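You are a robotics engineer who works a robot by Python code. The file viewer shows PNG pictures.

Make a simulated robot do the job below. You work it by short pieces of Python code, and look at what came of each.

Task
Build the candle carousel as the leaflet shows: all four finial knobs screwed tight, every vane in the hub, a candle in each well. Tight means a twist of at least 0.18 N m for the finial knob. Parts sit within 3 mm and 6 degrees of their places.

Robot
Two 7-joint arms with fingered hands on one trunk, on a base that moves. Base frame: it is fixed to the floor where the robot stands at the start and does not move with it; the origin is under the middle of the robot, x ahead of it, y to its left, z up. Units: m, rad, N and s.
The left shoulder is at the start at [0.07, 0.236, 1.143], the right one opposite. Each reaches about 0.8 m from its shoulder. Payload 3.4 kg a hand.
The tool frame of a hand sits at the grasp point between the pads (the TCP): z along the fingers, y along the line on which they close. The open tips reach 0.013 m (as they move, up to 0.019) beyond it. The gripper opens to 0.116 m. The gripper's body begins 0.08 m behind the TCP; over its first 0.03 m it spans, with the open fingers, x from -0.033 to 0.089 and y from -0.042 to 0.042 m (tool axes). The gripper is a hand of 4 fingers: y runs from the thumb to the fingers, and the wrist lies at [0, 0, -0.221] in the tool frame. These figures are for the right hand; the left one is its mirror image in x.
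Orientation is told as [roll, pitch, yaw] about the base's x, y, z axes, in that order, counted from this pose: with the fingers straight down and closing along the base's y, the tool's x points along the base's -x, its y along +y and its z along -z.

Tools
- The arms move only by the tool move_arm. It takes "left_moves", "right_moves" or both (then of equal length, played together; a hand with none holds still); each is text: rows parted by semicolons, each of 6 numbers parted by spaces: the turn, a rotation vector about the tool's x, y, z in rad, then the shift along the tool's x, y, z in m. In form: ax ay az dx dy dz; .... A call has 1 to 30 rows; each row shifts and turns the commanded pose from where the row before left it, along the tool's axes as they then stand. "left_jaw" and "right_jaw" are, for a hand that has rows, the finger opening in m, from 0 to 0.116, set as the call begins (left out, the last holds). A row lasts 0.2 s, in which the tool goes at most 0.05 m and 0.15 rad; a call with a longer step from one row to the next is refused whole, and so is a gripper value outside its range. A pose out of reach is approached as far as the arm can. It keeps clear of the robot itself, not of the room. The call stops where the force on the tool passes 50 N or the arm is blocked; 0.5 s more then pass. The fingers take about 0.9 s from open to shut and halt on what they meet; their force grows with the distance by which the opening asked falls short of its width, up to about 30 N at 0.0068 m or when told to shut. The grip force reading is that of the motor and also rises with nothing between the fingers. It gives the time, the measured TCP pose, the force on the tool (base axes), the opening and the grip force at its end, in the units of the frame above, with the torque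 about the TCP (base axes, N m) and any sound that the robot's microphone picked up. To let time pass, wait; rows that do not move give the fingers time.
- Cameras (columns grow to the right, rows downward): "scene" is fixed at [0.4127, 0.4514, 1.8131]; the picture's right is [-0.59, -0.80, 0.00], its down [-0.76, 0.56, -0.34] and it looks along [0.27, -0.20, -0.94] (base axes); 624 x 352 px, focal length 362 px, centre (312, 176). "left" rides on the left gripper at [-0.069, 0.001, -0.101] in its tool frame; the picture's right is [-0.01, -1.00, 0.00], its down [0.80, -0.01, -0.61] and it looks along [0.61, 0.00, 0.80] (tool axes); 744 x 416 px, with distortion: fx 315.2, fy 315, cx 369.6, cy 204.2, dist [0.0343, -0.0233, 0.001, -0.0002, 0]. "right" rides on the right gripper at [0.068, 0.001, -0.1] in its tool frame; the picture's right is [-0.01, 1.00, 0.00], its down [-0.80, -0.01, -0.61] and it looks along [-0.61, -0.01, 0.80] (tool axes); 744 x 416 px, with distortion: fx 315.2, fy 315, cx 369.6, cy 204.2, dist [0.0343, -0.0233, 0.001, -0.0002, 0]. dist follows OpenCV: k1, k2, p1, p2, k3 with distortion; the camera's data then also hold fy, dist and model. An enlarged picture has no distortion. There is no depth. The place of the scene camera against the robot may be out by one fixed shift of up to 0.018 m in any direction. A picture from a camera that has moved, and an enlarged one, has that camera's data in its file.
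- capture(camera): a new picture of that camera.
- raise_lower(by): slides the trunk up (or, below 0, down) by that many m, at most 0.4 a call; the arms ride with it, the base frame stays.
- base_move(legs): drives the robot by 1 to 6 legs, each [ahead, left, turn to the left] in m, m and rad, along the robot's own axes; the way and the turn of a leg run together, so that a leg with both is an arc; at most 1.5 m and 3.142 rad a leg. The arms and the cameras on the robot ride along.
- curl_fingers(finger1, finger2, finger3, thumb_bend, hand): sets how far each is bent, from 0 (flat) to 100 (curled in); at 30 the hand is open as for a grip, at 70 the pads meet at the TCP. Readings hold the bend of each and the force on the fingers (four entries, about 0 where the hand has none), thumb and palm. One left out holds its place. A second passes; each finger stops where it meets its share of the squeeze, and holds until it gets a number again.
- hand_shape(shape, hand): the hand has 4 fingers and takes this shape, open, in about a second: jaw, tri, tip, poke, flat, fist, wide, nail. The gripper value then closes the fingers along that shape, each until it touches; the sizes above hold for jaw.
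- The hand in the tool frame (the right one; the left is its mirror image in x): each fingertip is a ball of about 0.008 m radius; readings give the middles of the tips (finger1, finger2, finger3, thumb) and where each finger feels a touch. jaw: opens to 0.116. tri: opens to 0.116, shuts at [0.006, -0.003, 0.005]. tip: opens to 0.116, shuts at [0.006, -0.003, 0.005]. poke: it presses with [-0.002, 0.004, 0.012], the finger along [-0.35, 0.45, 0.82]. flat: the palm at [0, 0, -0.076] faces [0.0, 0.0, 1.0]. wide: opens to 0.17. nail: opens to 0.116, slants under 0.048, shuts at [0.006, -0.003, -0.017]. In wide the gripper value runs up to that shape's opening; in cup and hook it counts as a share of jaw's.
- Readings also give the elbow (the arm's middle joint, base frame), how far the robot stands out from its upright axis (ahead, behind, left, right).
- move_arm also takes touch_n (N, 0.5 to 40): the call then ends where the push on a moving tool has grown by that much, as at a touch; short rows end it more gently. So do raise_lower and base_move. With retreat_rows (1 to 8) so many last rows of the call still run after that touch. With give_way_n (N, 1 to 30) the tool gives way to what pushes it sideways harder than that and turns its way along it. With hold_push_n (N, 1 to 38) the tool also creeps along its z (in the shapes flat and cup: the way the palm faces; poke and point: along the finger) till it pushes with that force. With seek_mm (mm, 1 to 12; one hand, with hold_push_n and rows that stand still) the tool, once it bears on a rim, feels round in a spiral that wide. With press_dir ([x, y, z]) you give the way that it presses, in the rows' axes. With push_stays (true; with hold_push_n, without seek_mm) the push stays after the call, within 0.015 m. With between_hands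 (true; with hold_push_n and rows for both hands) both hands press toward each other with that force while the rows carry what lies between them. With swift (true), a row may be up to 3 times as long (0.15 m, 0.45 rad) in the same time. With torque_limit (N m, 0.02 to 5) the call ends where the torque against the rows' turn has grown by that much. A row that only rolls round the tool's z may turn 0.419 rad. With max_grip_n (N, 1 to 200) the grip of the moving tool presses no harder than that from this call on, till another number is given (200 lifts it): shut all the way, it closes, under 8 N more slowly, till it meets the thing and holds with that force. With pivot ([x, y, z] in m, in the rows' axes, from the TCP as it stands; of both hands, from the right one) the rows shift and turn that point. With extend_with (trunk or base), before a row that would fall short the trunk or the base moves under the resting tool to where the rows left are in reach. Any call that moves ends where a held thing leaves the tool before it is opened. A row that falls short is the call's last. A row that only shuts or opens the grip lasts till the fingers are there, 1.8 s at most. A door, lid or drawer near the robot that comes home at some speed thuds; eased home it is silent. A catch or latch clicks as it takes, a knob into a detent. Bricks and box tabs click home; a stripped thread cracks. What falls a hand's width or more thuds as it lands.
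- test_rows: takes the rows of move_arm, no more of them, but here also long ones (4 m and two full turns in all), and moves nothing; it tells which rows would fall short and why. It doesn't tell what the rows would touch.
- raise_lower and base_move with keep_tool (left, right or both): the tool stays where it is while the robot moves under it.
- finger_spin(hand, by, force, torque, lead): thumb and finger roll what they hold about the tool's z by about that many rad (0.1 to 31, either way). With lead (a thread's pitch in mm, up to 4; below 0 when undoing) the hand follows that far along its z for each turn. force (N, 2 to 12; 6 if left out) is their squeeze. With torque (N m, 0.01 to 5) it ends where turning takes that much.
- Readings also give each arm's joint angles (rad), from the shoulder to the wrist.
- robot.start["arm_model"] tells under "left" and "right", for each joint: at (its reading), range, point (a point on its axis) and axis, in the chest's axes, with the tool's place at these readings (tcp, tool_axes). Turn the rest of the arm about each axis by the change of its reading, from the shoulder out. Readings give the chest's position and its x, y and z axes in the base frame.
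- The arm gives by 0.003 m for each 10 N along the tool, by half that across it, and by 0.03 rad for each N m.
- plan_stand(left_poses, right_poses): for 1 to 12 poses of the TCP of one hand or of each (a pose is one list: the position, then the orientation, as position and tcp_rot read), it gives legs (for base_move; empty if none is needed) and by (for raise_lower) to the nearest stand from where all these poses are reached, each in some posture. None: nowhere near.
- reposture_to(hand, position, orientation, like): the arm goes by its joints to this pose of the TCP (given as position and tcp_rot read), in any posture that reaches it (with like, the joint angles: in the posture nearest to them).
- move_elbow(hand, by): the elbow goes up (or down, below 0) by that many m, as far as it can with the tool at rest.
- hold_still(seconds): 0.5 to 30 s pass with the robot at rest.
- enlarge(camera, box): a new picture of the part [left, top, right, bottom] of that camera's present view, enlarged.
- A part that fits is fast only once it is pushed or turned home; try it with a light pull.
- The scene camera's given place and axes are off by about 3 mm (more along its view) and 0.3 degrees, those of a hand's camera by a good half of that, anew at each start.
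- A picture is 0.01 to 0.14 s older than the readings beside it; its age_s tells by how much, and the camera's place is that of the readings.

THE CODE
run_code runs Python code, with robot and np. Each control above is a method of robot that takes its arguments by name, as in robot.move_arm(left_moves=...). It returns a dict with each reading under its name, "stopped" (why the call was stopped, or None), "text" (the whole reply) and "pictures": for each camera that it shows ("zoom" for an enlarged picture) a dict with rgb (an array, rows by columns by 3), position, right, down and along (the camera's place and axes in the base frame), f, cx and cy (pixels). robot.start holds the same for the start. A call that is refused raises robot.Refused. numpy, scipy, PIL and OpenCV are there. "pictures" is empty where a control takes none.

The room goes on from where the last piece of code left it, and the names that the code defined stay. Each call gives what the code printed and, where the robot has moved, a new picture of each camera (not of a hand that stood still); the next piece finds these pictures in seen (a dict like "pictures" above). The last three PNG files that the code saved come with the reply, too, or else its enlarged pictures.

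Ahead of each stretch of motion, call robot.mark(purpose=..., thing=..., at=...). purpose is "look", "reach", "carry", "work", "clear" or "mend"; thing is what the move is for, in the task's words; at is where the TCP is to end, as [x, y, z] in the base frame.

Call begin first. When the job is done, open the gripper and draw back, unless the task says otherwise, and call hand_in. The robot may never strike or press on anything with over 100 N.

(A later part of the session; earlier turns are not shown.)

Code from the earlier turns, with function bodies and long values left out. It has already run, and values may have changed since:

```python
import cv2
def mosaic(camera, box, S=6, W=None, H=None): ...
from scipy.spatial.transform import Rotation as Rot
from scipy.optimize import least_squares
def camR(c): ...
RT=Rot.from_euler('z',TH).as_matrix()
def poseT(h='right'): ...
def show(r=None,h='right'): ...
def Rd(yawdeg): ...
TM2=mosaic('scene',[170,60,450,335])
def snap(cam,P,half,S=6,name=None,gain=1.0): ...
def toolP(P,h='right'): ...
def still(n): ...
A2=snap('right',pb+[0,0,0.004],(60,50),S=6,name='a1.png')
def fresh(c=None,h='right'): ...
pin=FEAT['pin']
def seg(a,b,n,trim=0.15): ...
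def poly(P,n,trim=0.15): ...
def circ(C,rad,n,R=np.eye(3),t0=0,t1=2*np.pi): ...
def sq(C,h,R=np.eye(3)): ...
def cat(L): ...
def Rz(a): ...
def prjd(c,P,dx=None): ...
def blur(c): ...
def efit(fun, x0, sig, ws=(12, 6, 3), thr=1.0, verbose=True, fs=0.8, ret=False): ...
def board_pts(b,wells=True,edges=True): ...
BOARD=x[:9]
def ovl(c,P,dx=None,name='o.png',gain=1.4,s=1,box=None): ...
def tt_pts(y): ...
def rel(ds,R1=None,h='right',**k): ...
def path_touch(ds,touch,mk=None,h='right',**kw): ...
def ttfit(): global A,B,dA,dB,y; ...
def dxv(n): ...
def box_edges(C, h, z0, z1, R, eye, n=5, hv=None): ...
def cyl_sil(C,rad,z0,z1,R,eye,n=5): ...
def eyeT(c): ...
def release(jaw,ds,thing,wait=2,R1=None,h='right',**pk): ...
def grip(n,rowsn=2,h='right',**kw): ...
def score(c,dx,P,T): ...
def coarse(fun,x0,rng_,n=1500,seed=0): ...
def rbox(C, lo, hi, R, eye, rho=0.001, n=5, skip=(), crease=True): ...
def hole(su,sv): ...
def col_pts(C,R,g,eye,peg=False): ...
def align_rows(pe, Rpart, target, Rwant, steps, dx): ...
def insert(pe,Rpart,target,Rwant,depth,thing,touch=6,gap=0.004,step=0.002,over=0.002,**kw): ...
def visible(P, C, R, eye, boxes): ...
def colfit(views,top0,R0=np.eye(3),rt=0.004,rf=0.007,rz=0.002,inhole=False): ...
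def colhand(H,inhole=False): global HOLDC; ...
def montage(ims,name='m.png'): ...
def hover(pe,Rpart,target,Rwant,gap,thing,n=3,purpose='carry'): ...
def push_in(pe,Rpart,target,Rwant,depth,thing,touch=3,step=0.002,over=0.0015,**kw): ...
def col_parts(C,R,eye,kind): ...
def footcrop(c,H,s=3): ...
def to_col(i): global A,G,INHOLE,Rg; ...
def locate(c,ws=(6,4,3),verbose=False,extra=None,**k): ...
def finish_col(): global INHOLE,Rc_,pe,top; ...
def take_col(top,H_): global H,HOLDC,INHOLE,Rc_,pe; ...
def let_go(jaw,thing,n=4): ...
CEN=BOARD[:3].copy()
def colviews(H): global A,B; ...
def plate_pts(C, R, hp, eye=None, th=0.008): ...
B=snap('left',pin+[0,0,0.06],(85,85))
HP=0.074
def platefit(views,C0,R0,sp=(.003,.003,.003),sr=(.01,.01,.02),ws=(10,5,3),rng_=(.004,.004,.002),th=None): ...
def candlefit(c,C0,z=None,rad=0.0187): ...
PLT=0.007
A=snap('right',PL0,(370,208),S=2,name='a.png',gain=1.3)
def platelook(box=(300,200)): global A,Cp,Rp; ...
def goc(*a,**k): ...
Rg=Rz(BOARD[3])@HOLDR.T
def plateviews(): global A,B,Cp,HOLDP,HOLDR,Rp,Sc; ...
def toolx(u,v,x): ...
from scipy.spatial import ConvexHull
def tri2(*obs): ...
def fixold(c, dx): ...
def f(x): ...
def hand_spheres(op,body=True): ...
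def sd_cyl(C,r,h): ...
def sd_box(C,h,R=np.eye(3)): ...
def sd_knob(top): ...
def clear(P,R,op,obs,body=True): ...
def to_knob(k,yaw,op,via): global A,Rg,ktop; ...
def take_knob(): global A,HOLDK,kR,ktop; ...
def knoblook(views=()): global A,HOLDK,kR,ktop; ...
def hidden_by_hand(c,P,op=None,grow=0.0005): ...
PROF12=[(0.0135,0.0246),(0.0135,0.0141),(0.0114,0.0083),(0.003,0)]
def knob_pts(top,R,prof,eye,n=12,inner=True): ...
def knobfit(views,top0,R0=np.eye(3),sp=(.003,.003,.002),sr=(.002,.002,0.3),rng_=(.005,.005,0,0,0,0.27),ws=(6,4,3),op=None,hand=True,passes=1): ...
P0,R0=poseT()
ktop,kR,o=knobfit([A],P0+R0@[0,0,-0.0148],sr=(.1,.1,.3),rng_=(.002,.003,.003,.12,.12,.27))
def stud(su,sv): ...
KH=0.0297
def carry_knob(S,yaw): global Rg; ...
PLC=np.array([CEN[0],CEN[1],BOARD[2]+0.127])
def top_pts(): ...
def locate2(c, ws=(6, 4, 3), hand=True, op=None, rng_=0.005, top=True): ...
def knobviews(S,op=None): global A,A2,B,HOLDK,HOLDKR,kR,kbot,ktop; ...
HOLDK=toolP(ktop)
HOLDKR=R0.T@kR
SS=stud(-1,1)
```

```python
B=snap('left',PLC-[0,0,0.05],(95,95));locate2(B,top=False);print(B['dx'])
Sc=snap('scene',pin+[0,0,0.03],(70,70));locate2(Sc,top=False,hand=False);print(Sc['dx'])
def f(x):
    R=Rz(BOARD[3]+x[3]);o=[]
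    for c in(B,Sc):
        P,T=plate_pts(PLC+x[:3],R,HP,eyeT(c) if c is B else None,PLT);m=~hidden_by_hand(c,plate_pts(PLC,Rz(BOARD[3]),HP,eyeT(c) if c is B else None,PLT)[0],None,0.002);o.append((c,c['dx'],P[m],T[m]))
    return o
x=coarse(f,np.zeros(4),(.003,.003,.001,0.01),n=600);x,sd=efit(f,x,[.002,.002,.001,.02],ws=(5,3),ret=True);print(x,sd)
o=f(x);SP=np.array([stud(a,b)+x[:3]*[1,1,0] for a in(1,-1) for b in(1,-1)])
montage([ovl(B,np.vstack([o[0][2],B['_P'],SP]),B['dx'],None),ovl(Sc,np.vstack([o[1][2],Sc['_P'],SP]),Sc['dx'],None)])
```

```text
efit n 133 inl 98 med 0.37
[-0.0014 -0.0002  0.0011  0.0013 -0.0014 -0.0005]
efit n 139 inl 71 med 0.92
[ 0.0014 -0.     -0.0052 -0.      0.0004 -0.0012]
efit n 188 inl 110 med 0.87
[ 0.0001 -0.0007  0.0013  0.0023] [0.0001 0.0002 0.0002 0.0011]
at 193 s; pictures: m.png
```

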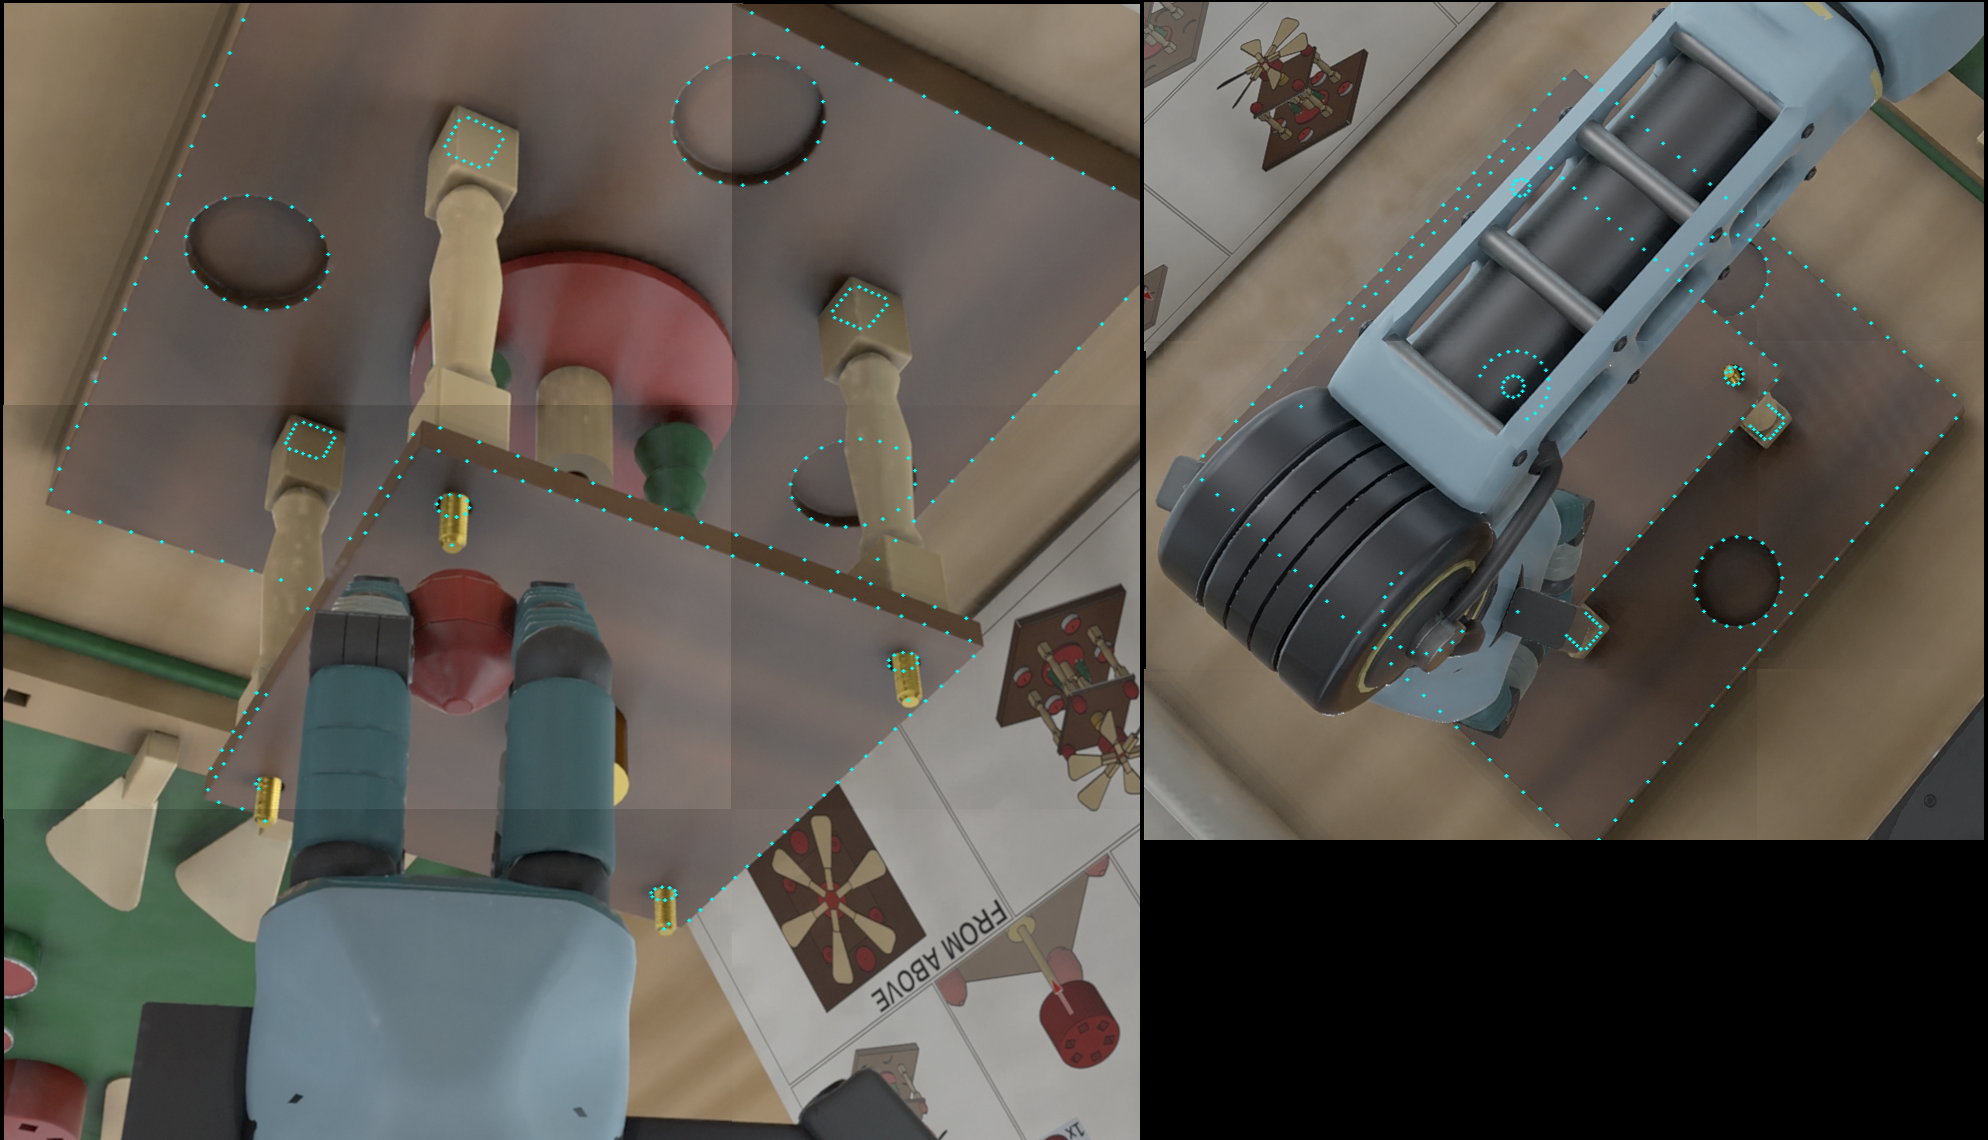

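```python
TM2['dx']=None;SCDX=efit(lambda x:[(TM2,x,*board_pts(BOARD))],np.zeros(6),[0.002,0.002,0.001]+[0.001]*3,ws=(6,4,3));print(SCDX);TM2['dx']=SCDX.copy();Sc['dx']=SCDX.copy()
x=np.zeros(4);x,sd=efit(f,x,[.002,.002,.0005,.02],ws=(5,3),ret=True);print(x,sd)
PLC=PLC+x[:3];PLY=BOARD[3]+x[3]
def stud(su,sv): return np.r_[(PLC+Rz(PLY)@[su*.06,sv*.06,0])[:2],BOARD[2]+0.14]
def top_pts(): return cat([poly(sq(PLC,HP,Rz(PLY)),24,0.03),circ(PLC+[0,0,0.018],0.014,24),circ(PLC+[0,0,0.018],0.0042,12)])
def locate2(c,ws=(5,4,3),hand=True,op=None,rng_=0.004,top=None,extra=None):
    if c['kind']=='scene': c['dx']=SCDX.copy();return c['dx']
    top=(c['kind']=='right') if top is None else top
    P,T=board_pts(BOARD);P,T=P[80:],T[80:];e=eyeT(c);k=(PLC[2]-P[:,2])/(e[2]-P[:,2]);X=P+(e-P)*k[:,None];m=(abs(X[:,:2]-PLC[:2])>HP+0.003).any(1)
    P,T=P[m],T[m]
    if top: P,T=cat([(P,T),top_pts()])
    if extra is not None: P,T=cat([(P,T),extra])
    uv=prjd(c,P);Hh,Ww=c['rgb'].shape[:2];m=(uv[:,0]>-10)&(uv[:,1]>-10)&(uv[:,0]<Ww+10)&(uv[:,1]<Hh+10)&((P-e)@(RT.T@c['along'])>0.01)
    if hand: m&=~hidden_by_hand(c,P,op,0.002)
    P,T=P[m],T[m];Rc=RT.T@camR(c);g=np.arange(-rng_,rng_+1e-4,.0005)
    best=max((score(c,np.r_[Rc@[a,b,d],0,0,0],P,T),a,b,d) for a in g for b in g for d in((-.002,0,.002) if c['kind']=='right' else (0,)))
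    dx=efit(lambda x:[(c,x,P,T)],np.r_[Rc@best[1:],0,0,0],[0.002]*3+[0.002]*3,ws=ws);c['dx']=dx;c['_P']=P;return dx
SS=stud(-1,1);A['dx']=locate2(A2);locate2(B);print(A['dx'],B['dx'])
P0,R0=poseT();t0_=P0+R0@[0.0005,0.002,-0.016]+A['dx'][:3]
def kpts(y,c):
    prof=[(0.0135,y[6]),(0.0135,y[7]),(y[8],y[9]),(y[10],0)];R=Rot.from_rotvec(y[3:6]).as_matrix()@Rz(np.radians(21));top=t0_+y[:3]
    P,T=knob_pts(top,R,prof,eyeT(c));return P,T
y0=np.r_[0,0,0,0,0,0,0.0246,0.0141,0.0114,0.0083,0.003]
kt,kR_,o=knobfit([A,B],t0_,Rz(np.radians(21)),sp=(.002,.002,.002),sr=(.05,.05,.1),rng_=(.003,.003,.003,.05,.05,0.05),passes=2)
kbot=kt-kR_@[0,0,KH];print(kbot-SS,toolP(kt-A['dx'][:3]),R0.T@kR_[:,2])
m=prjd(B,kbot,B['dx'])[0].astype(int);box=[max(0,m[0]-110),max(0,m[1]-110),m[0]+110,m[1]+150]
montage([ovl(A,o[0][2],A['dx'],None),ovl(B,np.vstack([o[1][2],SS,circ(kbot,0.0095,24,kR_)[0]]),B['dx'],None,s=3,box=box),ovl(A2,A2['_P'],A2['dx'],None)[::2,::2]])
```

```text
efit n 256 inl 242 med 0.31
[ 0.0001 -0.0003 -0.0019 -0.0002  0.0004 -0.0008]
efit n 186 inl 118 med 0.71
[ 0.0005 -0.0013  0.0007  0.0023] [0.0001 0.0002 0.0002 0.0011]
efit n 69 inl 55 med 0.42
efit n 104 inl 94 med 0.28
[ 0.0004 -0.0007  0.0002 -0.0001  0.001   0.0004] [-0.0015 -0.0001  0.0009  0.0011 -0.0016 -0.0005]
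efit n 88 inl 48 med 0.85
knob top [0.6872 0.4209 0.9813] axis [-0.0329 -0.0578  0.9978] yaw 17.8 sd [0.0001 0.0001 0.0001 0.005  0.0065]
[ 0.0011 -0.0019  0.0092] [-0.0037  0.0023 -0.0151] [-0.0483  0.0397 -0.998 ]
at 193 s; pictures: none, as the robot has not moved
```

View /workdir/runs/start0/m.png

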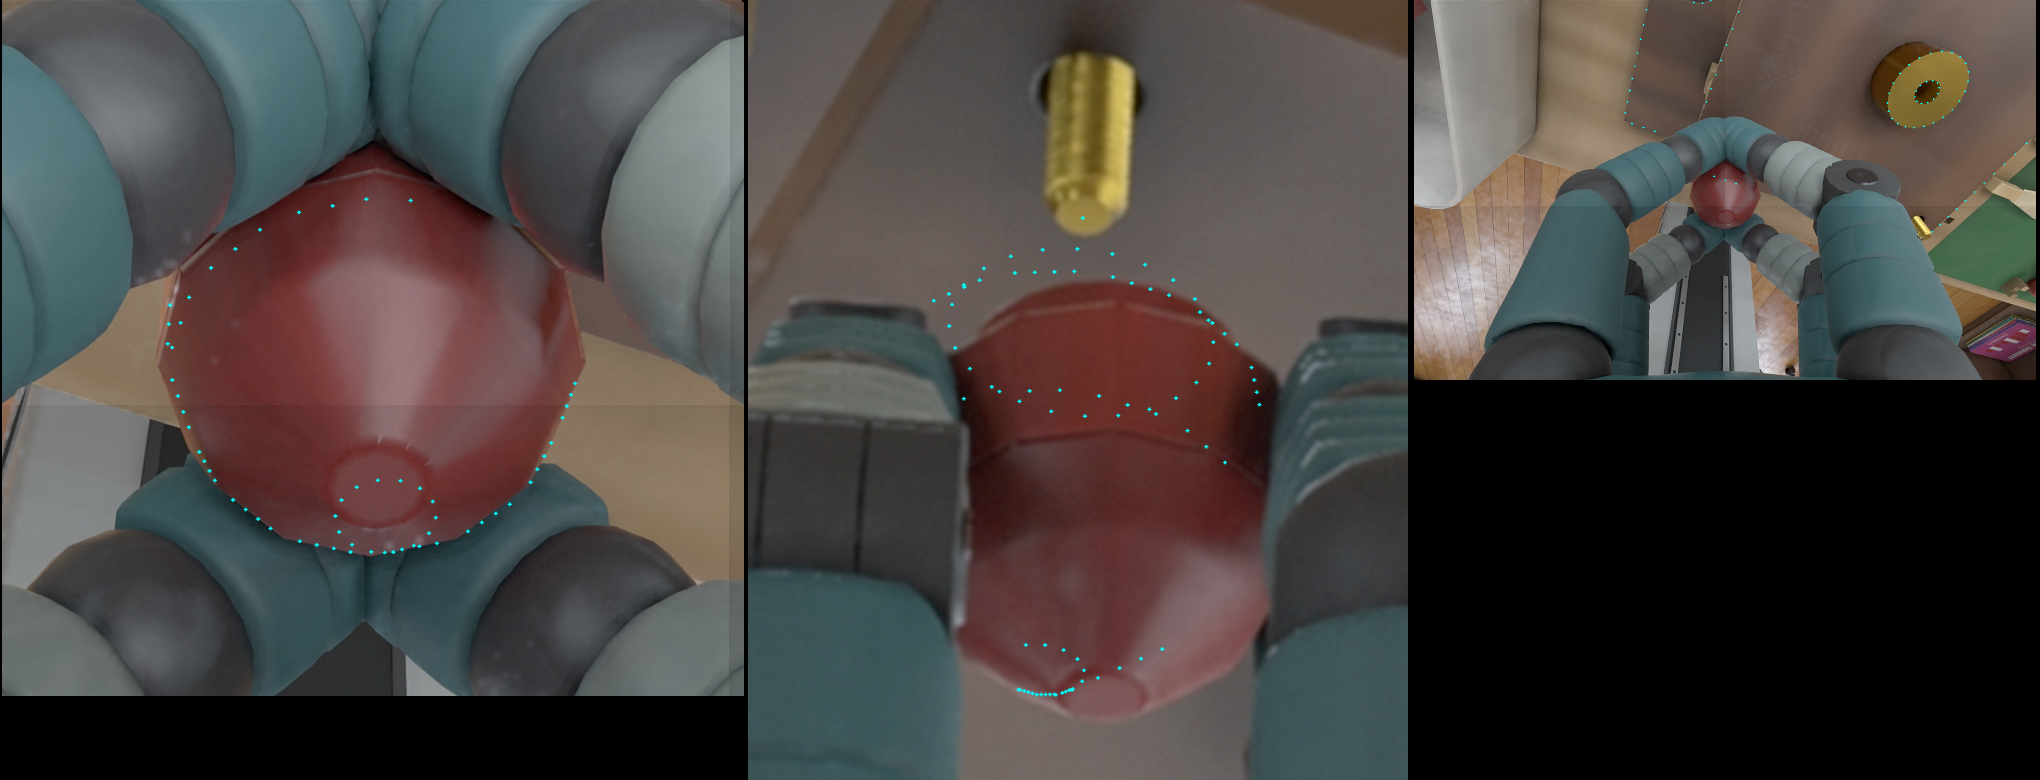

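```python
def bpx(u,v): return ((u-748+.5)/3-.5+box[0],(v+.5)/3-.5+box[1])
obsA={'top':(380,484),'l':(157,362),'r':(585,360),'f':(375,170)};obsB={'top':bpx(1106,694),'n1':bpx(1116,430),'n0':bpx(1118,302)}
def kp(y):
    R=Rot.from_rotvec(y[3:6]).as_matrix()@Rz(np.radians(21));top=t0_+y[:3];v=lambda a,d:top+R@[0.0135*np.cos(a),0.0135*np.sin(a),-d]
    return top,R,dict(top=top,f=v(0,y[6]),l=v(np.pi/2,y[6]),r=v(-np.pi/2,y[6]),n1=v(np.pi/2,y[6]),n0=v(np.pi/2,y[7]))
def res(y):
    top,R,p=kp(y);return np.r_[np.ravel([(prjd(A,p[k],A['dx']+np.r_[y[8:11],0,0,0])[0]-obsA[k])/2 for k in obsA]),np.ravel([(prjd(B,p[k],B['dx'])[0]-obsB[k])/1 for k in obsB]),(y[6:8]-[0.0141,0.0246])/0.0005,y[8:11]/0.0004]
s=least_squares(res,np.r_[np.zeros(6),0.0141,0.0246,0,0,0],x_scale=1e-3);print(s.x,s.fun.round(1))
ktop,kR,_=kp(s.x);A['dx']=A['dx']+np.r_[s.x[8:11],0,0,0];kbot=ktop-kR@[0,0,KH];HOLDK=toolP(ktop-A['dx'][:3]);HOLDKR=R0.T@kR
print('bottom-stud',kbot-SS,'tool',HOLDK,HOLDKR[:,2])
P,T=knob_pts(ktop,kR,PROF12,eyeT(A));P2,T2=knob_pts(ktop,kR,PROF12,eyeT(B))
montage([ovl(A,P,A['dx'],None),ovl(B,np.vstack([P2,SS,circ(kbot,0.0095,24,kR)[0]]),B['dx'],None,s=3,box=box)])
```

```text
[ 0.0003  0.      0.0014  0.0141  0.0506 -0.0098  0.0129  0.0241  0.0003 -0.      0.0001] [-0.1  0.4 -0.4  0.1  0.2 -0.2  0.3 -0.5 -0.3  1.2  0.4 -0.8 -0.5 -0.6 -2.4 -1.1  0.7 -0.   0.1]
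bottom-stud [ 0.0028 -0.0013  0.0115] tool [ 0.0005  0.002  -0.0173] [ 0.0451  0.0298 -0.9985]
at 193 s; pictures: m.png
```

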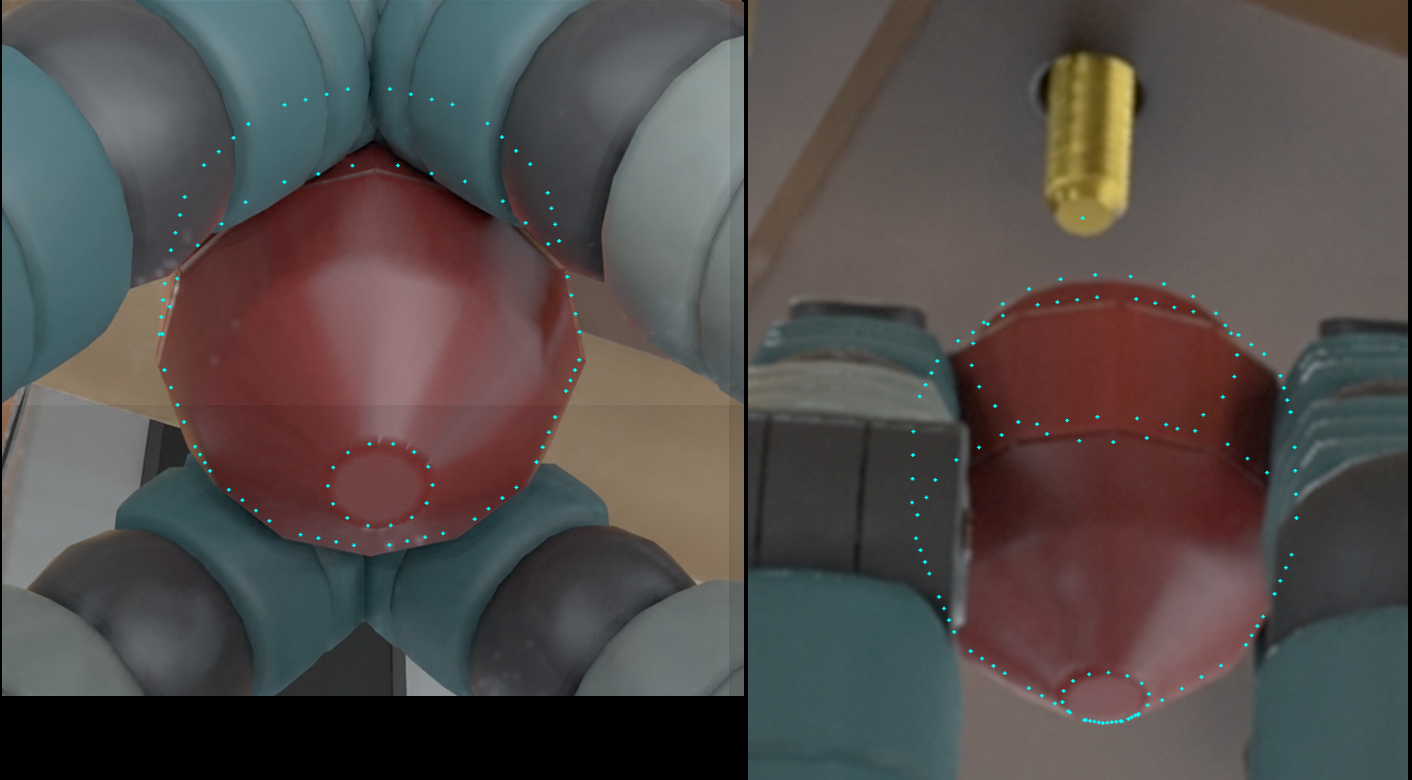

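View /workdir/runs/start0/m.png

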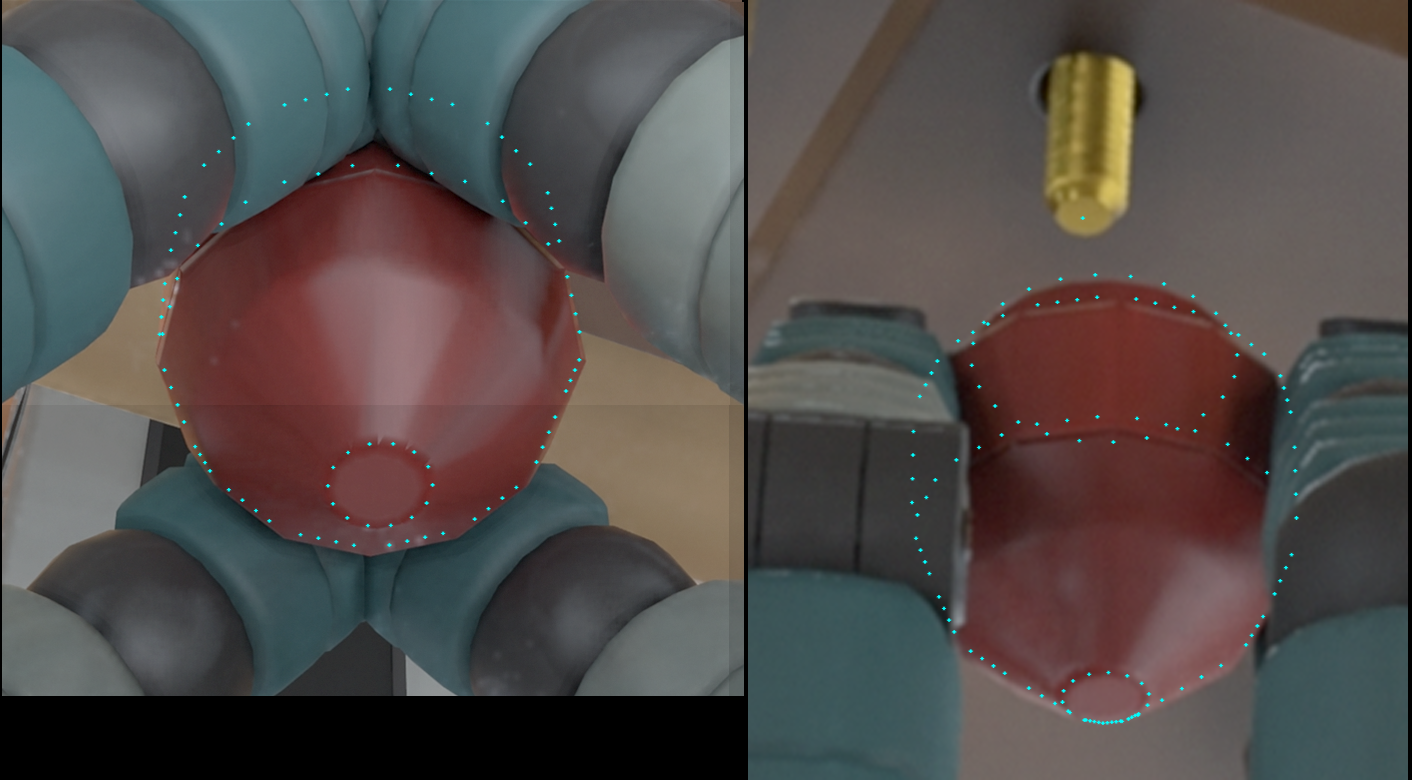

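```python
PROF12=[(0.0135,0.0241),(0.0135,0.013),(0.012,0.0075),(0.003,0)];KH=0.029
e=np.array([-0.0032,0.0011,0])
r=path_touch([e*0.5+[0,0,-0.002],e+[0,0,-0.005],e+[0,0,-0.008]]+[e+[0,0,-z] for z in np.arange(0.0095,0.0171,0.0015)],1.5,mk=('carry','finial knob'))
def knobpics(S):
    global A,B
    P0,R0=poseT();A=snap('right',P0+R0@[0,0,-0.005],(62,58),S=6);fresh(A)
    B=snap('left',(S+PLC-[0,0,0.03])/2,(85,85));locate2(B)
    m=prjd(B,S,B['dx'])[0].astype(int);box=[max(0,m[0]-110),max(0,m[1]-90),m[0]+110,m[1]+170]
    ref=np.vstack([circ(np.r_[S[:2],PLC[2]+h],0.0095,12,t0=0.5,t1=3.5)[0] for h in(0,0.013)]+[[np.r_[S[:2],PLC[2]+KH+h]] for h in(0,0.005,0.010,0.015)])
    montage([ovl(A,np.zeros((0,3)).reshape(0,3) if False else np.array([S]),None,None),ovl(B,ref,B['dx'],None,s=3,box=box)])
knobpics(SS)
```

```text
right uvz [0.6879 0.425  0.9607] rpy [  -0.1    0.3 -158.6] w 0.0 gf 5.3 F [ 0.2 -0.3 -0.4] M [0.01, -0.03, 0.0] ff [1.1, 0.1, 0.0, 0.1, 1.0, 0.0] q [ 1.46 -0.1  -1.49  1.53 -1.69  1.65 -0.33] zc 1.1877 t 194.8 stop stopped in row 4 (right hand): the force on the tool changed by as much as was asked; the commanded pose now lies on the row's line, as far along as the tool got
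  >> right_touch: [[0.0117, 0.0018, 0.0031], -, -, [0.0126, -0.0007, 0.0019]]
  >> stopped in row 4 (right hand): the force on the tool changed by as much as was asked; the commanded pose now lies on the row's line, as far along as the tool got
efit n 79 inl 73 med 0.28
at 195 s; pictures: scene, right, m.png
```

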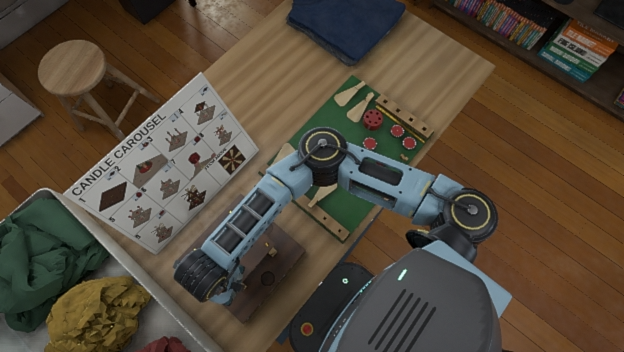

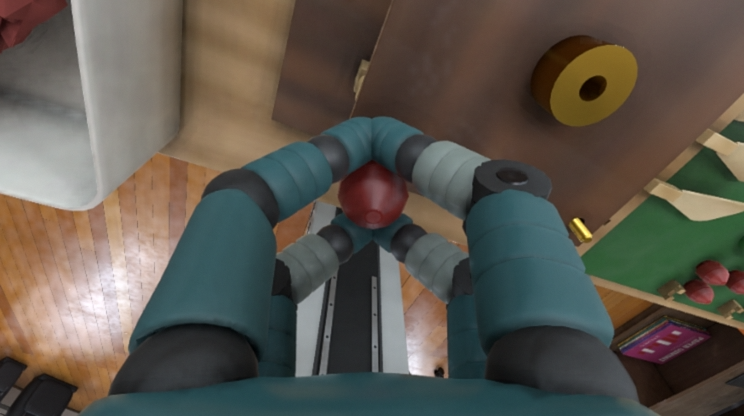

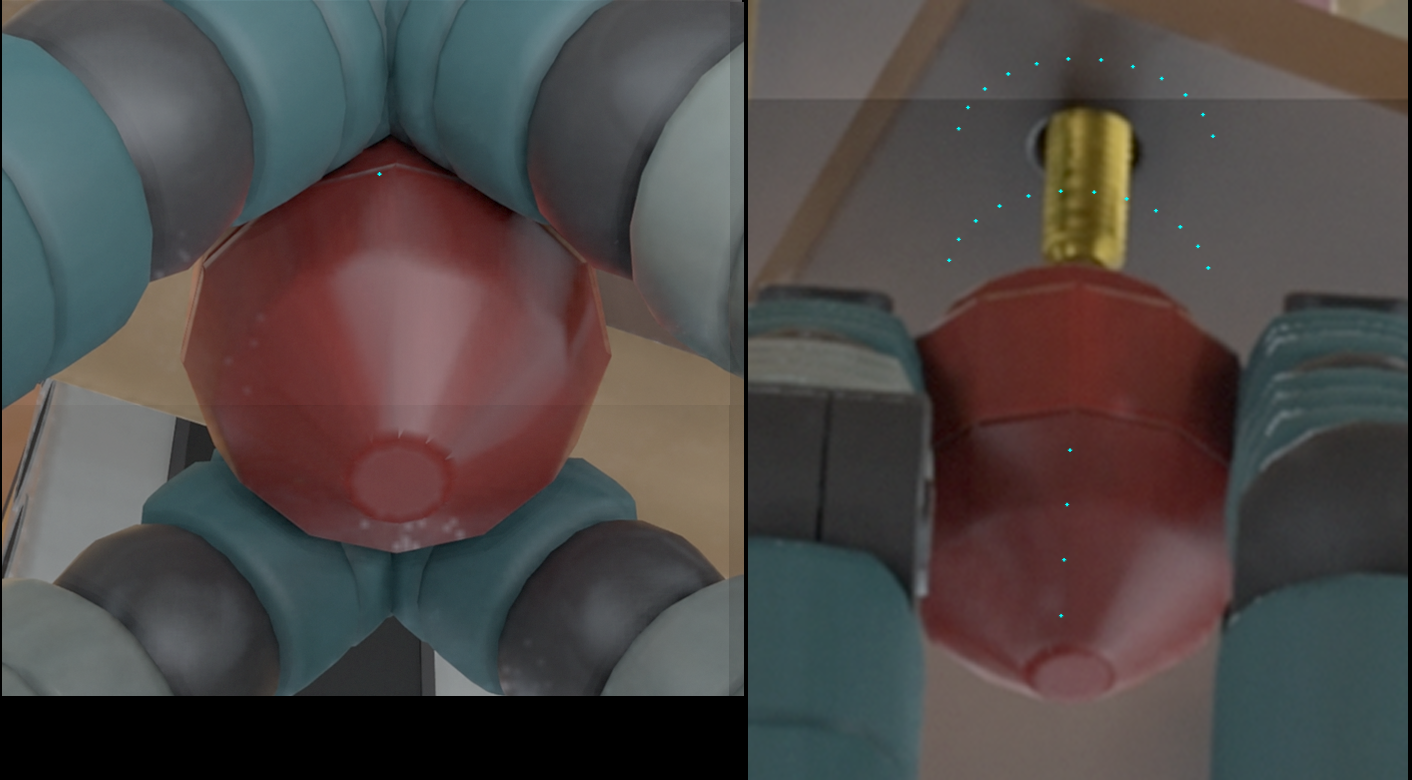

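```python
def handloc(op=None,extra=None):
    global A2
    A2=mosaic('right',[40,0,704,380],S=2);A2['kind']='right';fresh(A2);A['dx']=None;dx=locate2(A2,op=op,extra=extra);A['dx']=dx
    P0,R0=poseT();return P0+dx[:3],Rot.from_rotvec(dx[3:]).as_matrix()@R0
Ph,Rh=handloc();sT=Rh.T@(SS-Ph);print('stud in tool',sT)
kb=np.array([-0.0002,0.0009,0.0117]);e=Rh@(sT-kb);print(e);dz=-e[2];e[2]=0
r=path_touch([e+[0,0,-z] for z in np.linspace(0.001,dz+0.004,7)],3,mk=('carry','finial knob'))
knobpics(SS)
```

```text
efit n 69 inl 55 med 0.43
stud in tool [-0.0003  0.001   0.0187]
[-0.     -0.0001 -0.007 ]
right uvz [0.6857 0.4244 0.9496] rpy [  -0.2    0.3 -158.6] w 0.0 gf 2.8 F [0.2 0.1 0.6] M [-0.01, -0.01, -0.04] ff [0.0, 0.0, 0.1, 0.0, 0.0, 0.0] q [ 1.44 -0.1  -1.51  1.53 -1.7   1.63 -0.32] zc 1.1877 t 196.8 stop None
efit n 82 inl 72 med 0.24
at 197 s; pictures: scene, right, m.png
```

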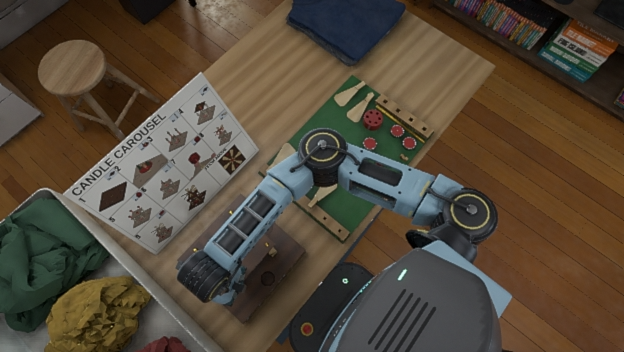

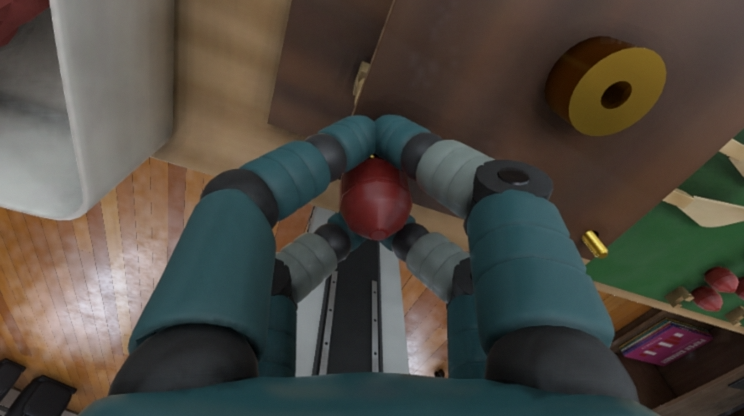

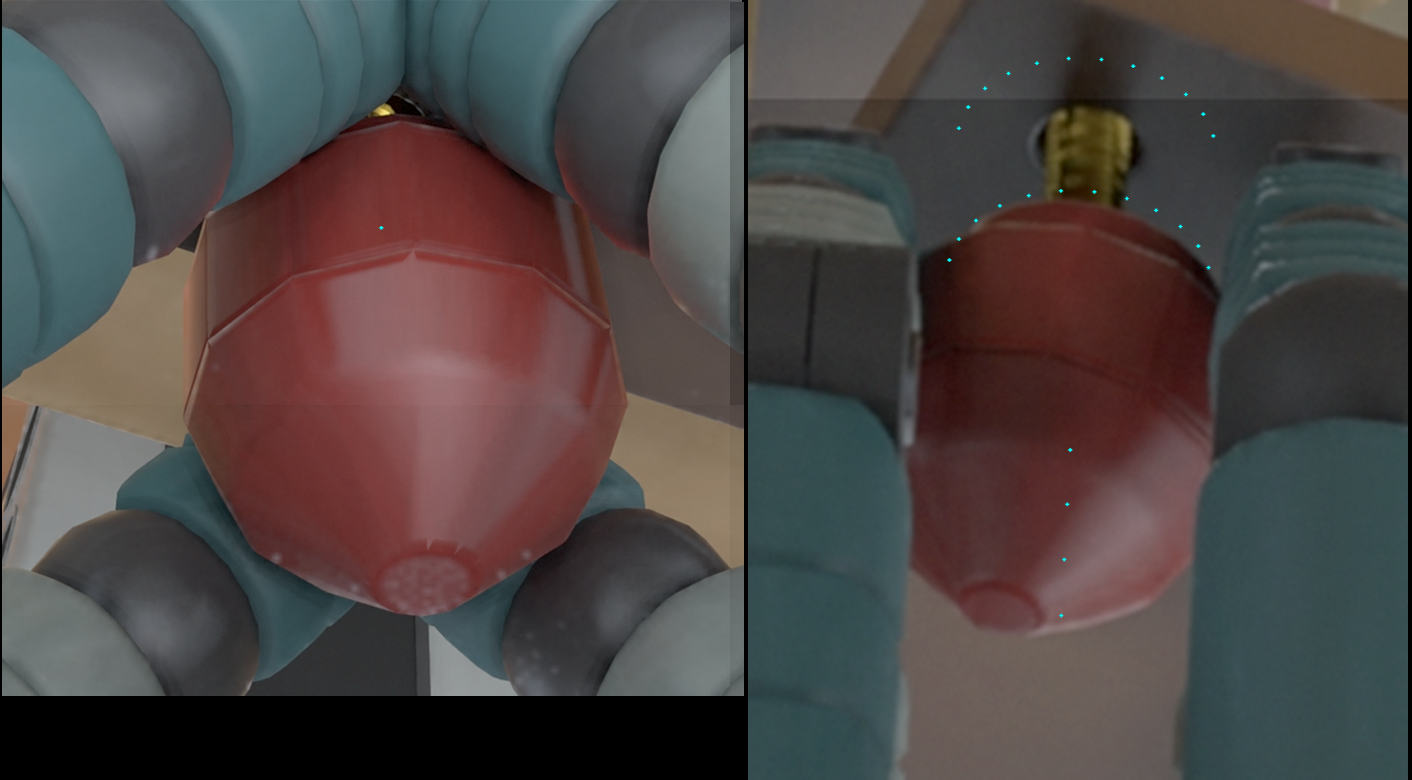

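```python
r=rel([[0,0,0.012]],vmax=0.004,mk=('mend','finial knob'))
knobpics(SS)
```

```text
right uvz [0.6865 0.4247 0.961 ] rpy [  -0.2    0.3 -158.6] w 0.0 gf 4.1 F [-0.6  1.3 -0.6] M [0.03, -0.03, 0.01] ff [0.0, 0.0, 0.0, 0.0, 0.0, 0.0] q [ 1.46 -0.1  -1.49  1.53 -1.69  1.65 -0.32] zc 1.1877 t 198.5 stop None
efit n 82 inl 73 med 0.26
at 198 s; pictures: scene, right, m.png
```

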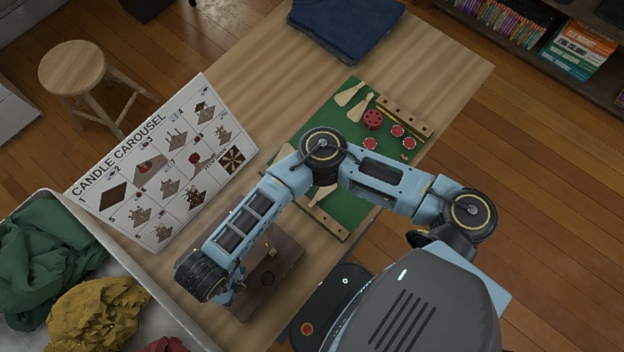

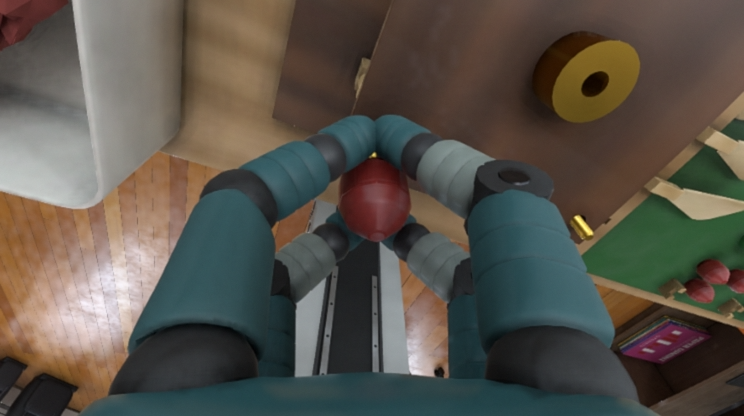

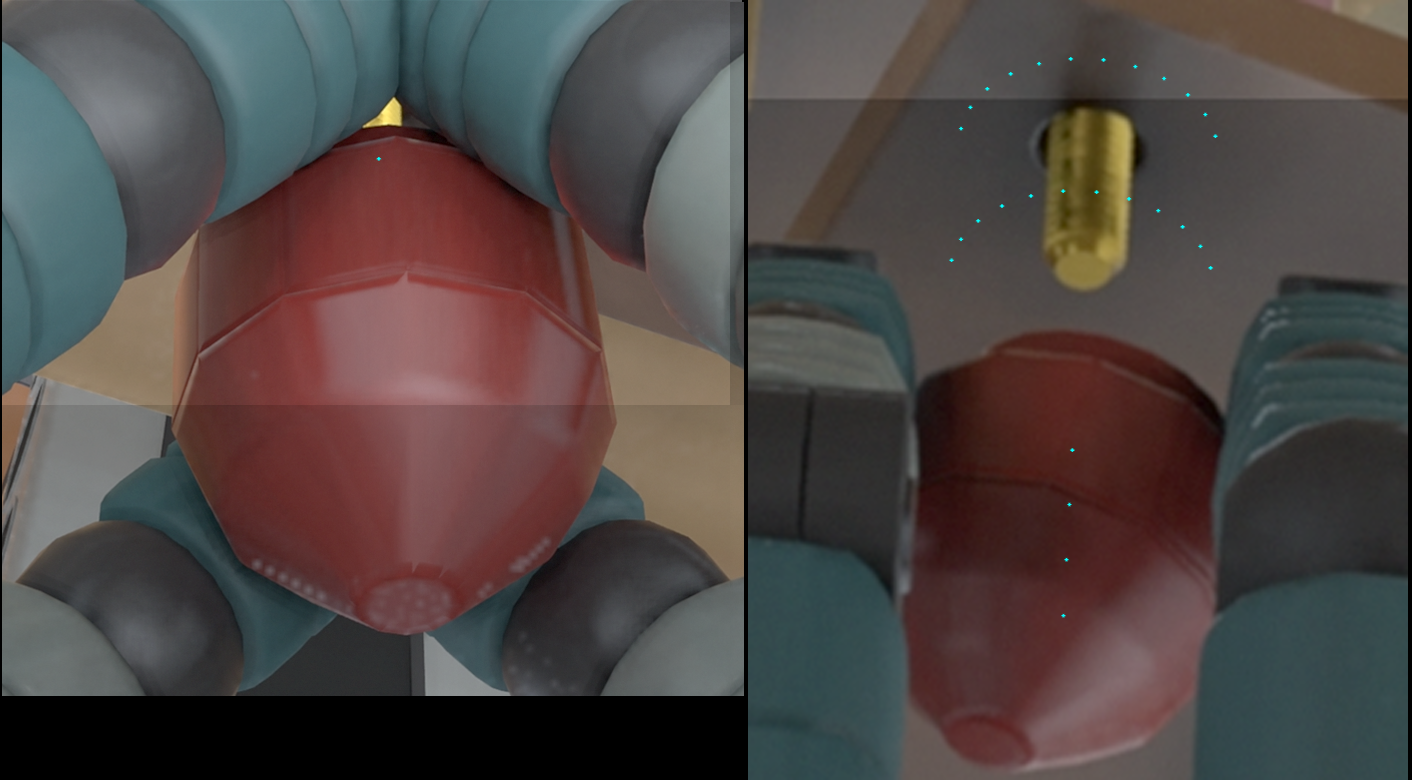

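```python
import inspect
r=robot.capture(camera='right');cR=r['pictures']['right'];cR['kind']='right'
cL=robot.capture(camera='left')['pictures']['left'];cL['kind']='left'
cS=robot.capture(camera='scene')['pictures']['scene'];cS['kind']='scene'
from PIL import Image
Image.fromarray(cR['rgb']).resize((1488,832)).save('a.png')
Image.fromarray(cL['rgb']).resize((1488,832)).save('b.png')
Image.fromarray(cS['rgb']).resize((1248,704)).save('c.png')
```

```text
at 198 s; pictures: a.png, b.png, c.png
```

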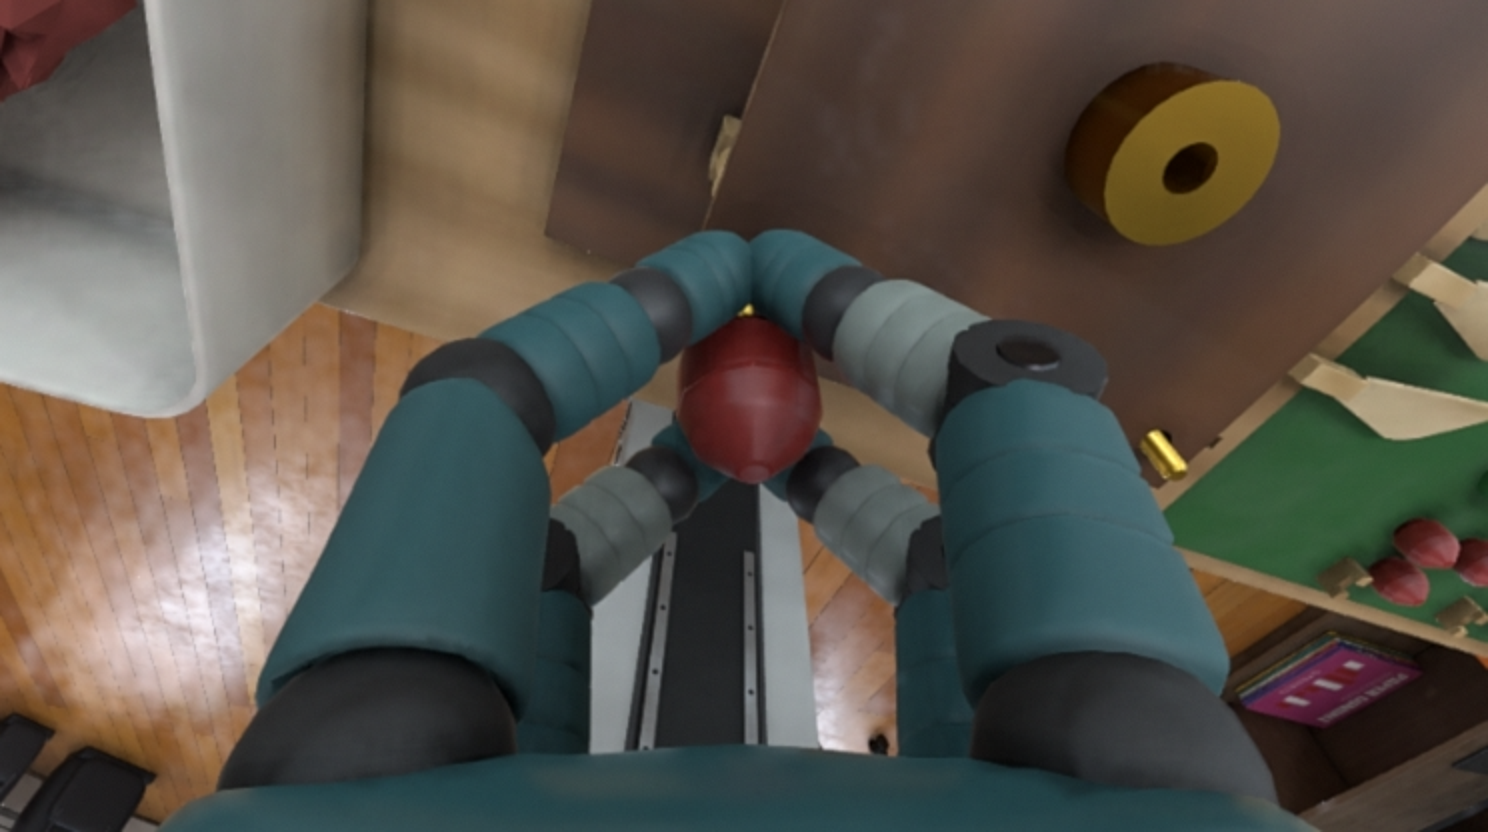

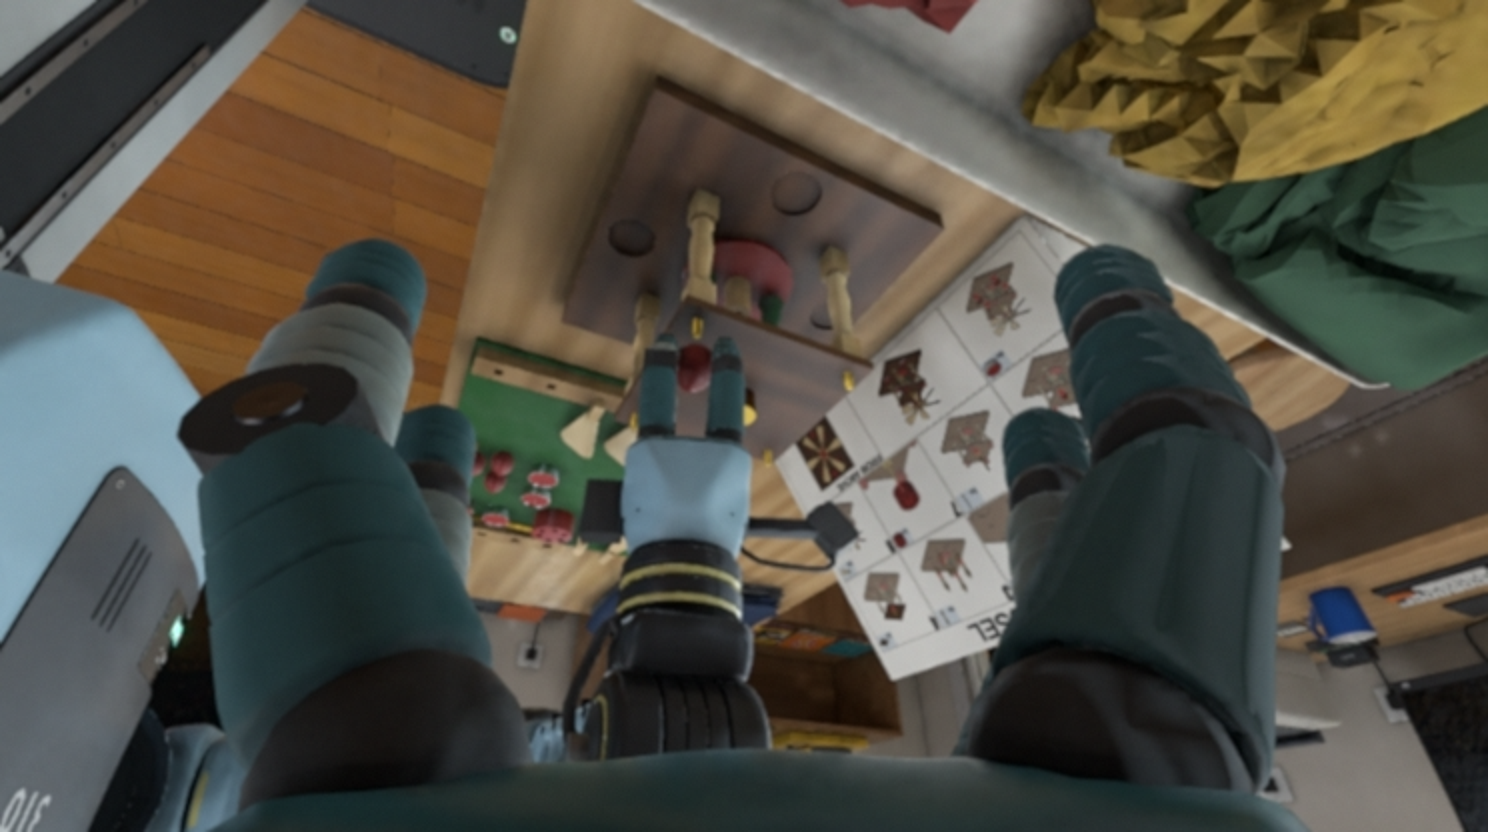

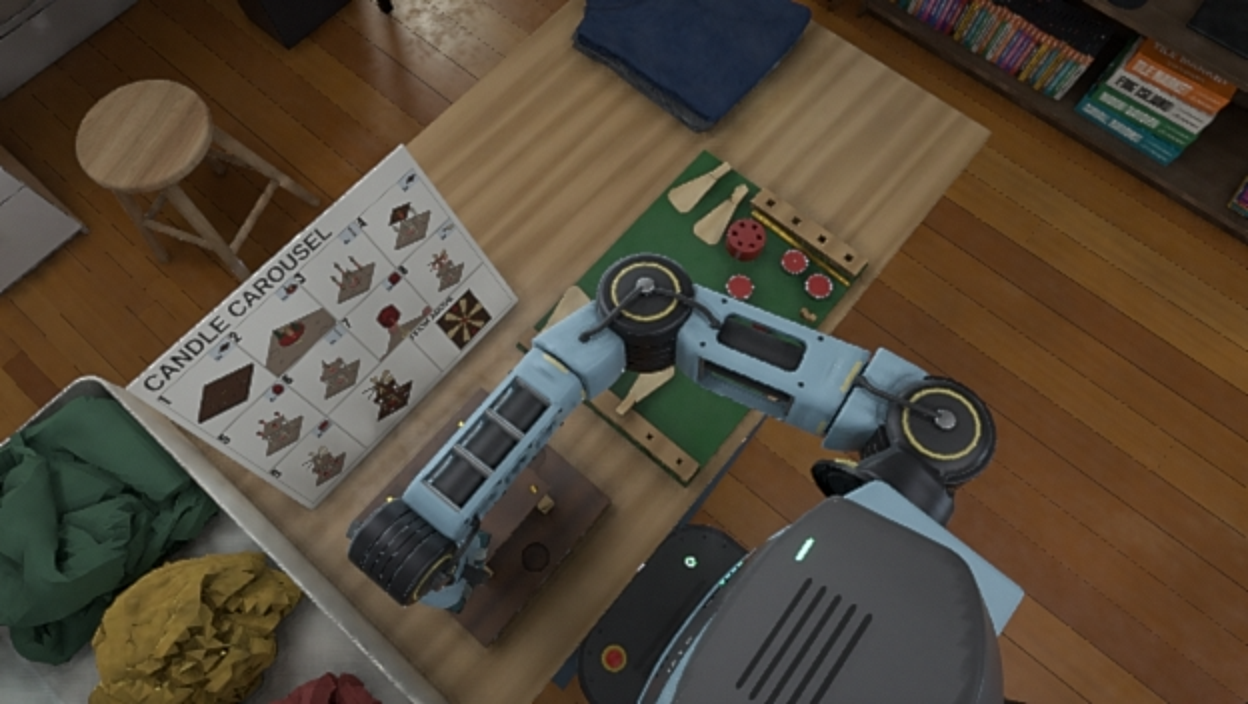

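```python
SS=stud(-1,1);print(SS,PLC,PLY)
P0,R0=poseT()
B=snap('left',P0-[0,0,0.005],(40,40),S=6)
A=snap('right',P0+R0@[0,0,-0.005],(62,58),S=6)
g=lambda im,k=1.5:np.clip((im/255.)**(1/k)*255,0,255).astype(np.uint8)
montage([g(A['rgb']),cv2.resize(g(B['rgb'][::-1,::-1],1.8),None,fx=1.6,fy=1.6,interpolation=cv2.INTER_CUBIC)])
show()
```

```text
[0.6871 0.4245 0.9424] [0.7471 0.3645 0.9301] -0.0006781515290858802
right uvz [0.6857 0.4254 0.9618] rpy [  -0.1    0.2 -158.4] w 0.0 gf 4.1 F [-0.6  1.3 -0.6] M [0.03, -0.03, 0.01] ff [0.0, 0.0, 0.0, 0.0, 0.0, 0.0] q [ 1.46 -0.1  -1.49  1.53 -1.69  1.65 -0.32] zc 1.1877 t 198.5 stop None
at 198 s; pictures: m.png
```

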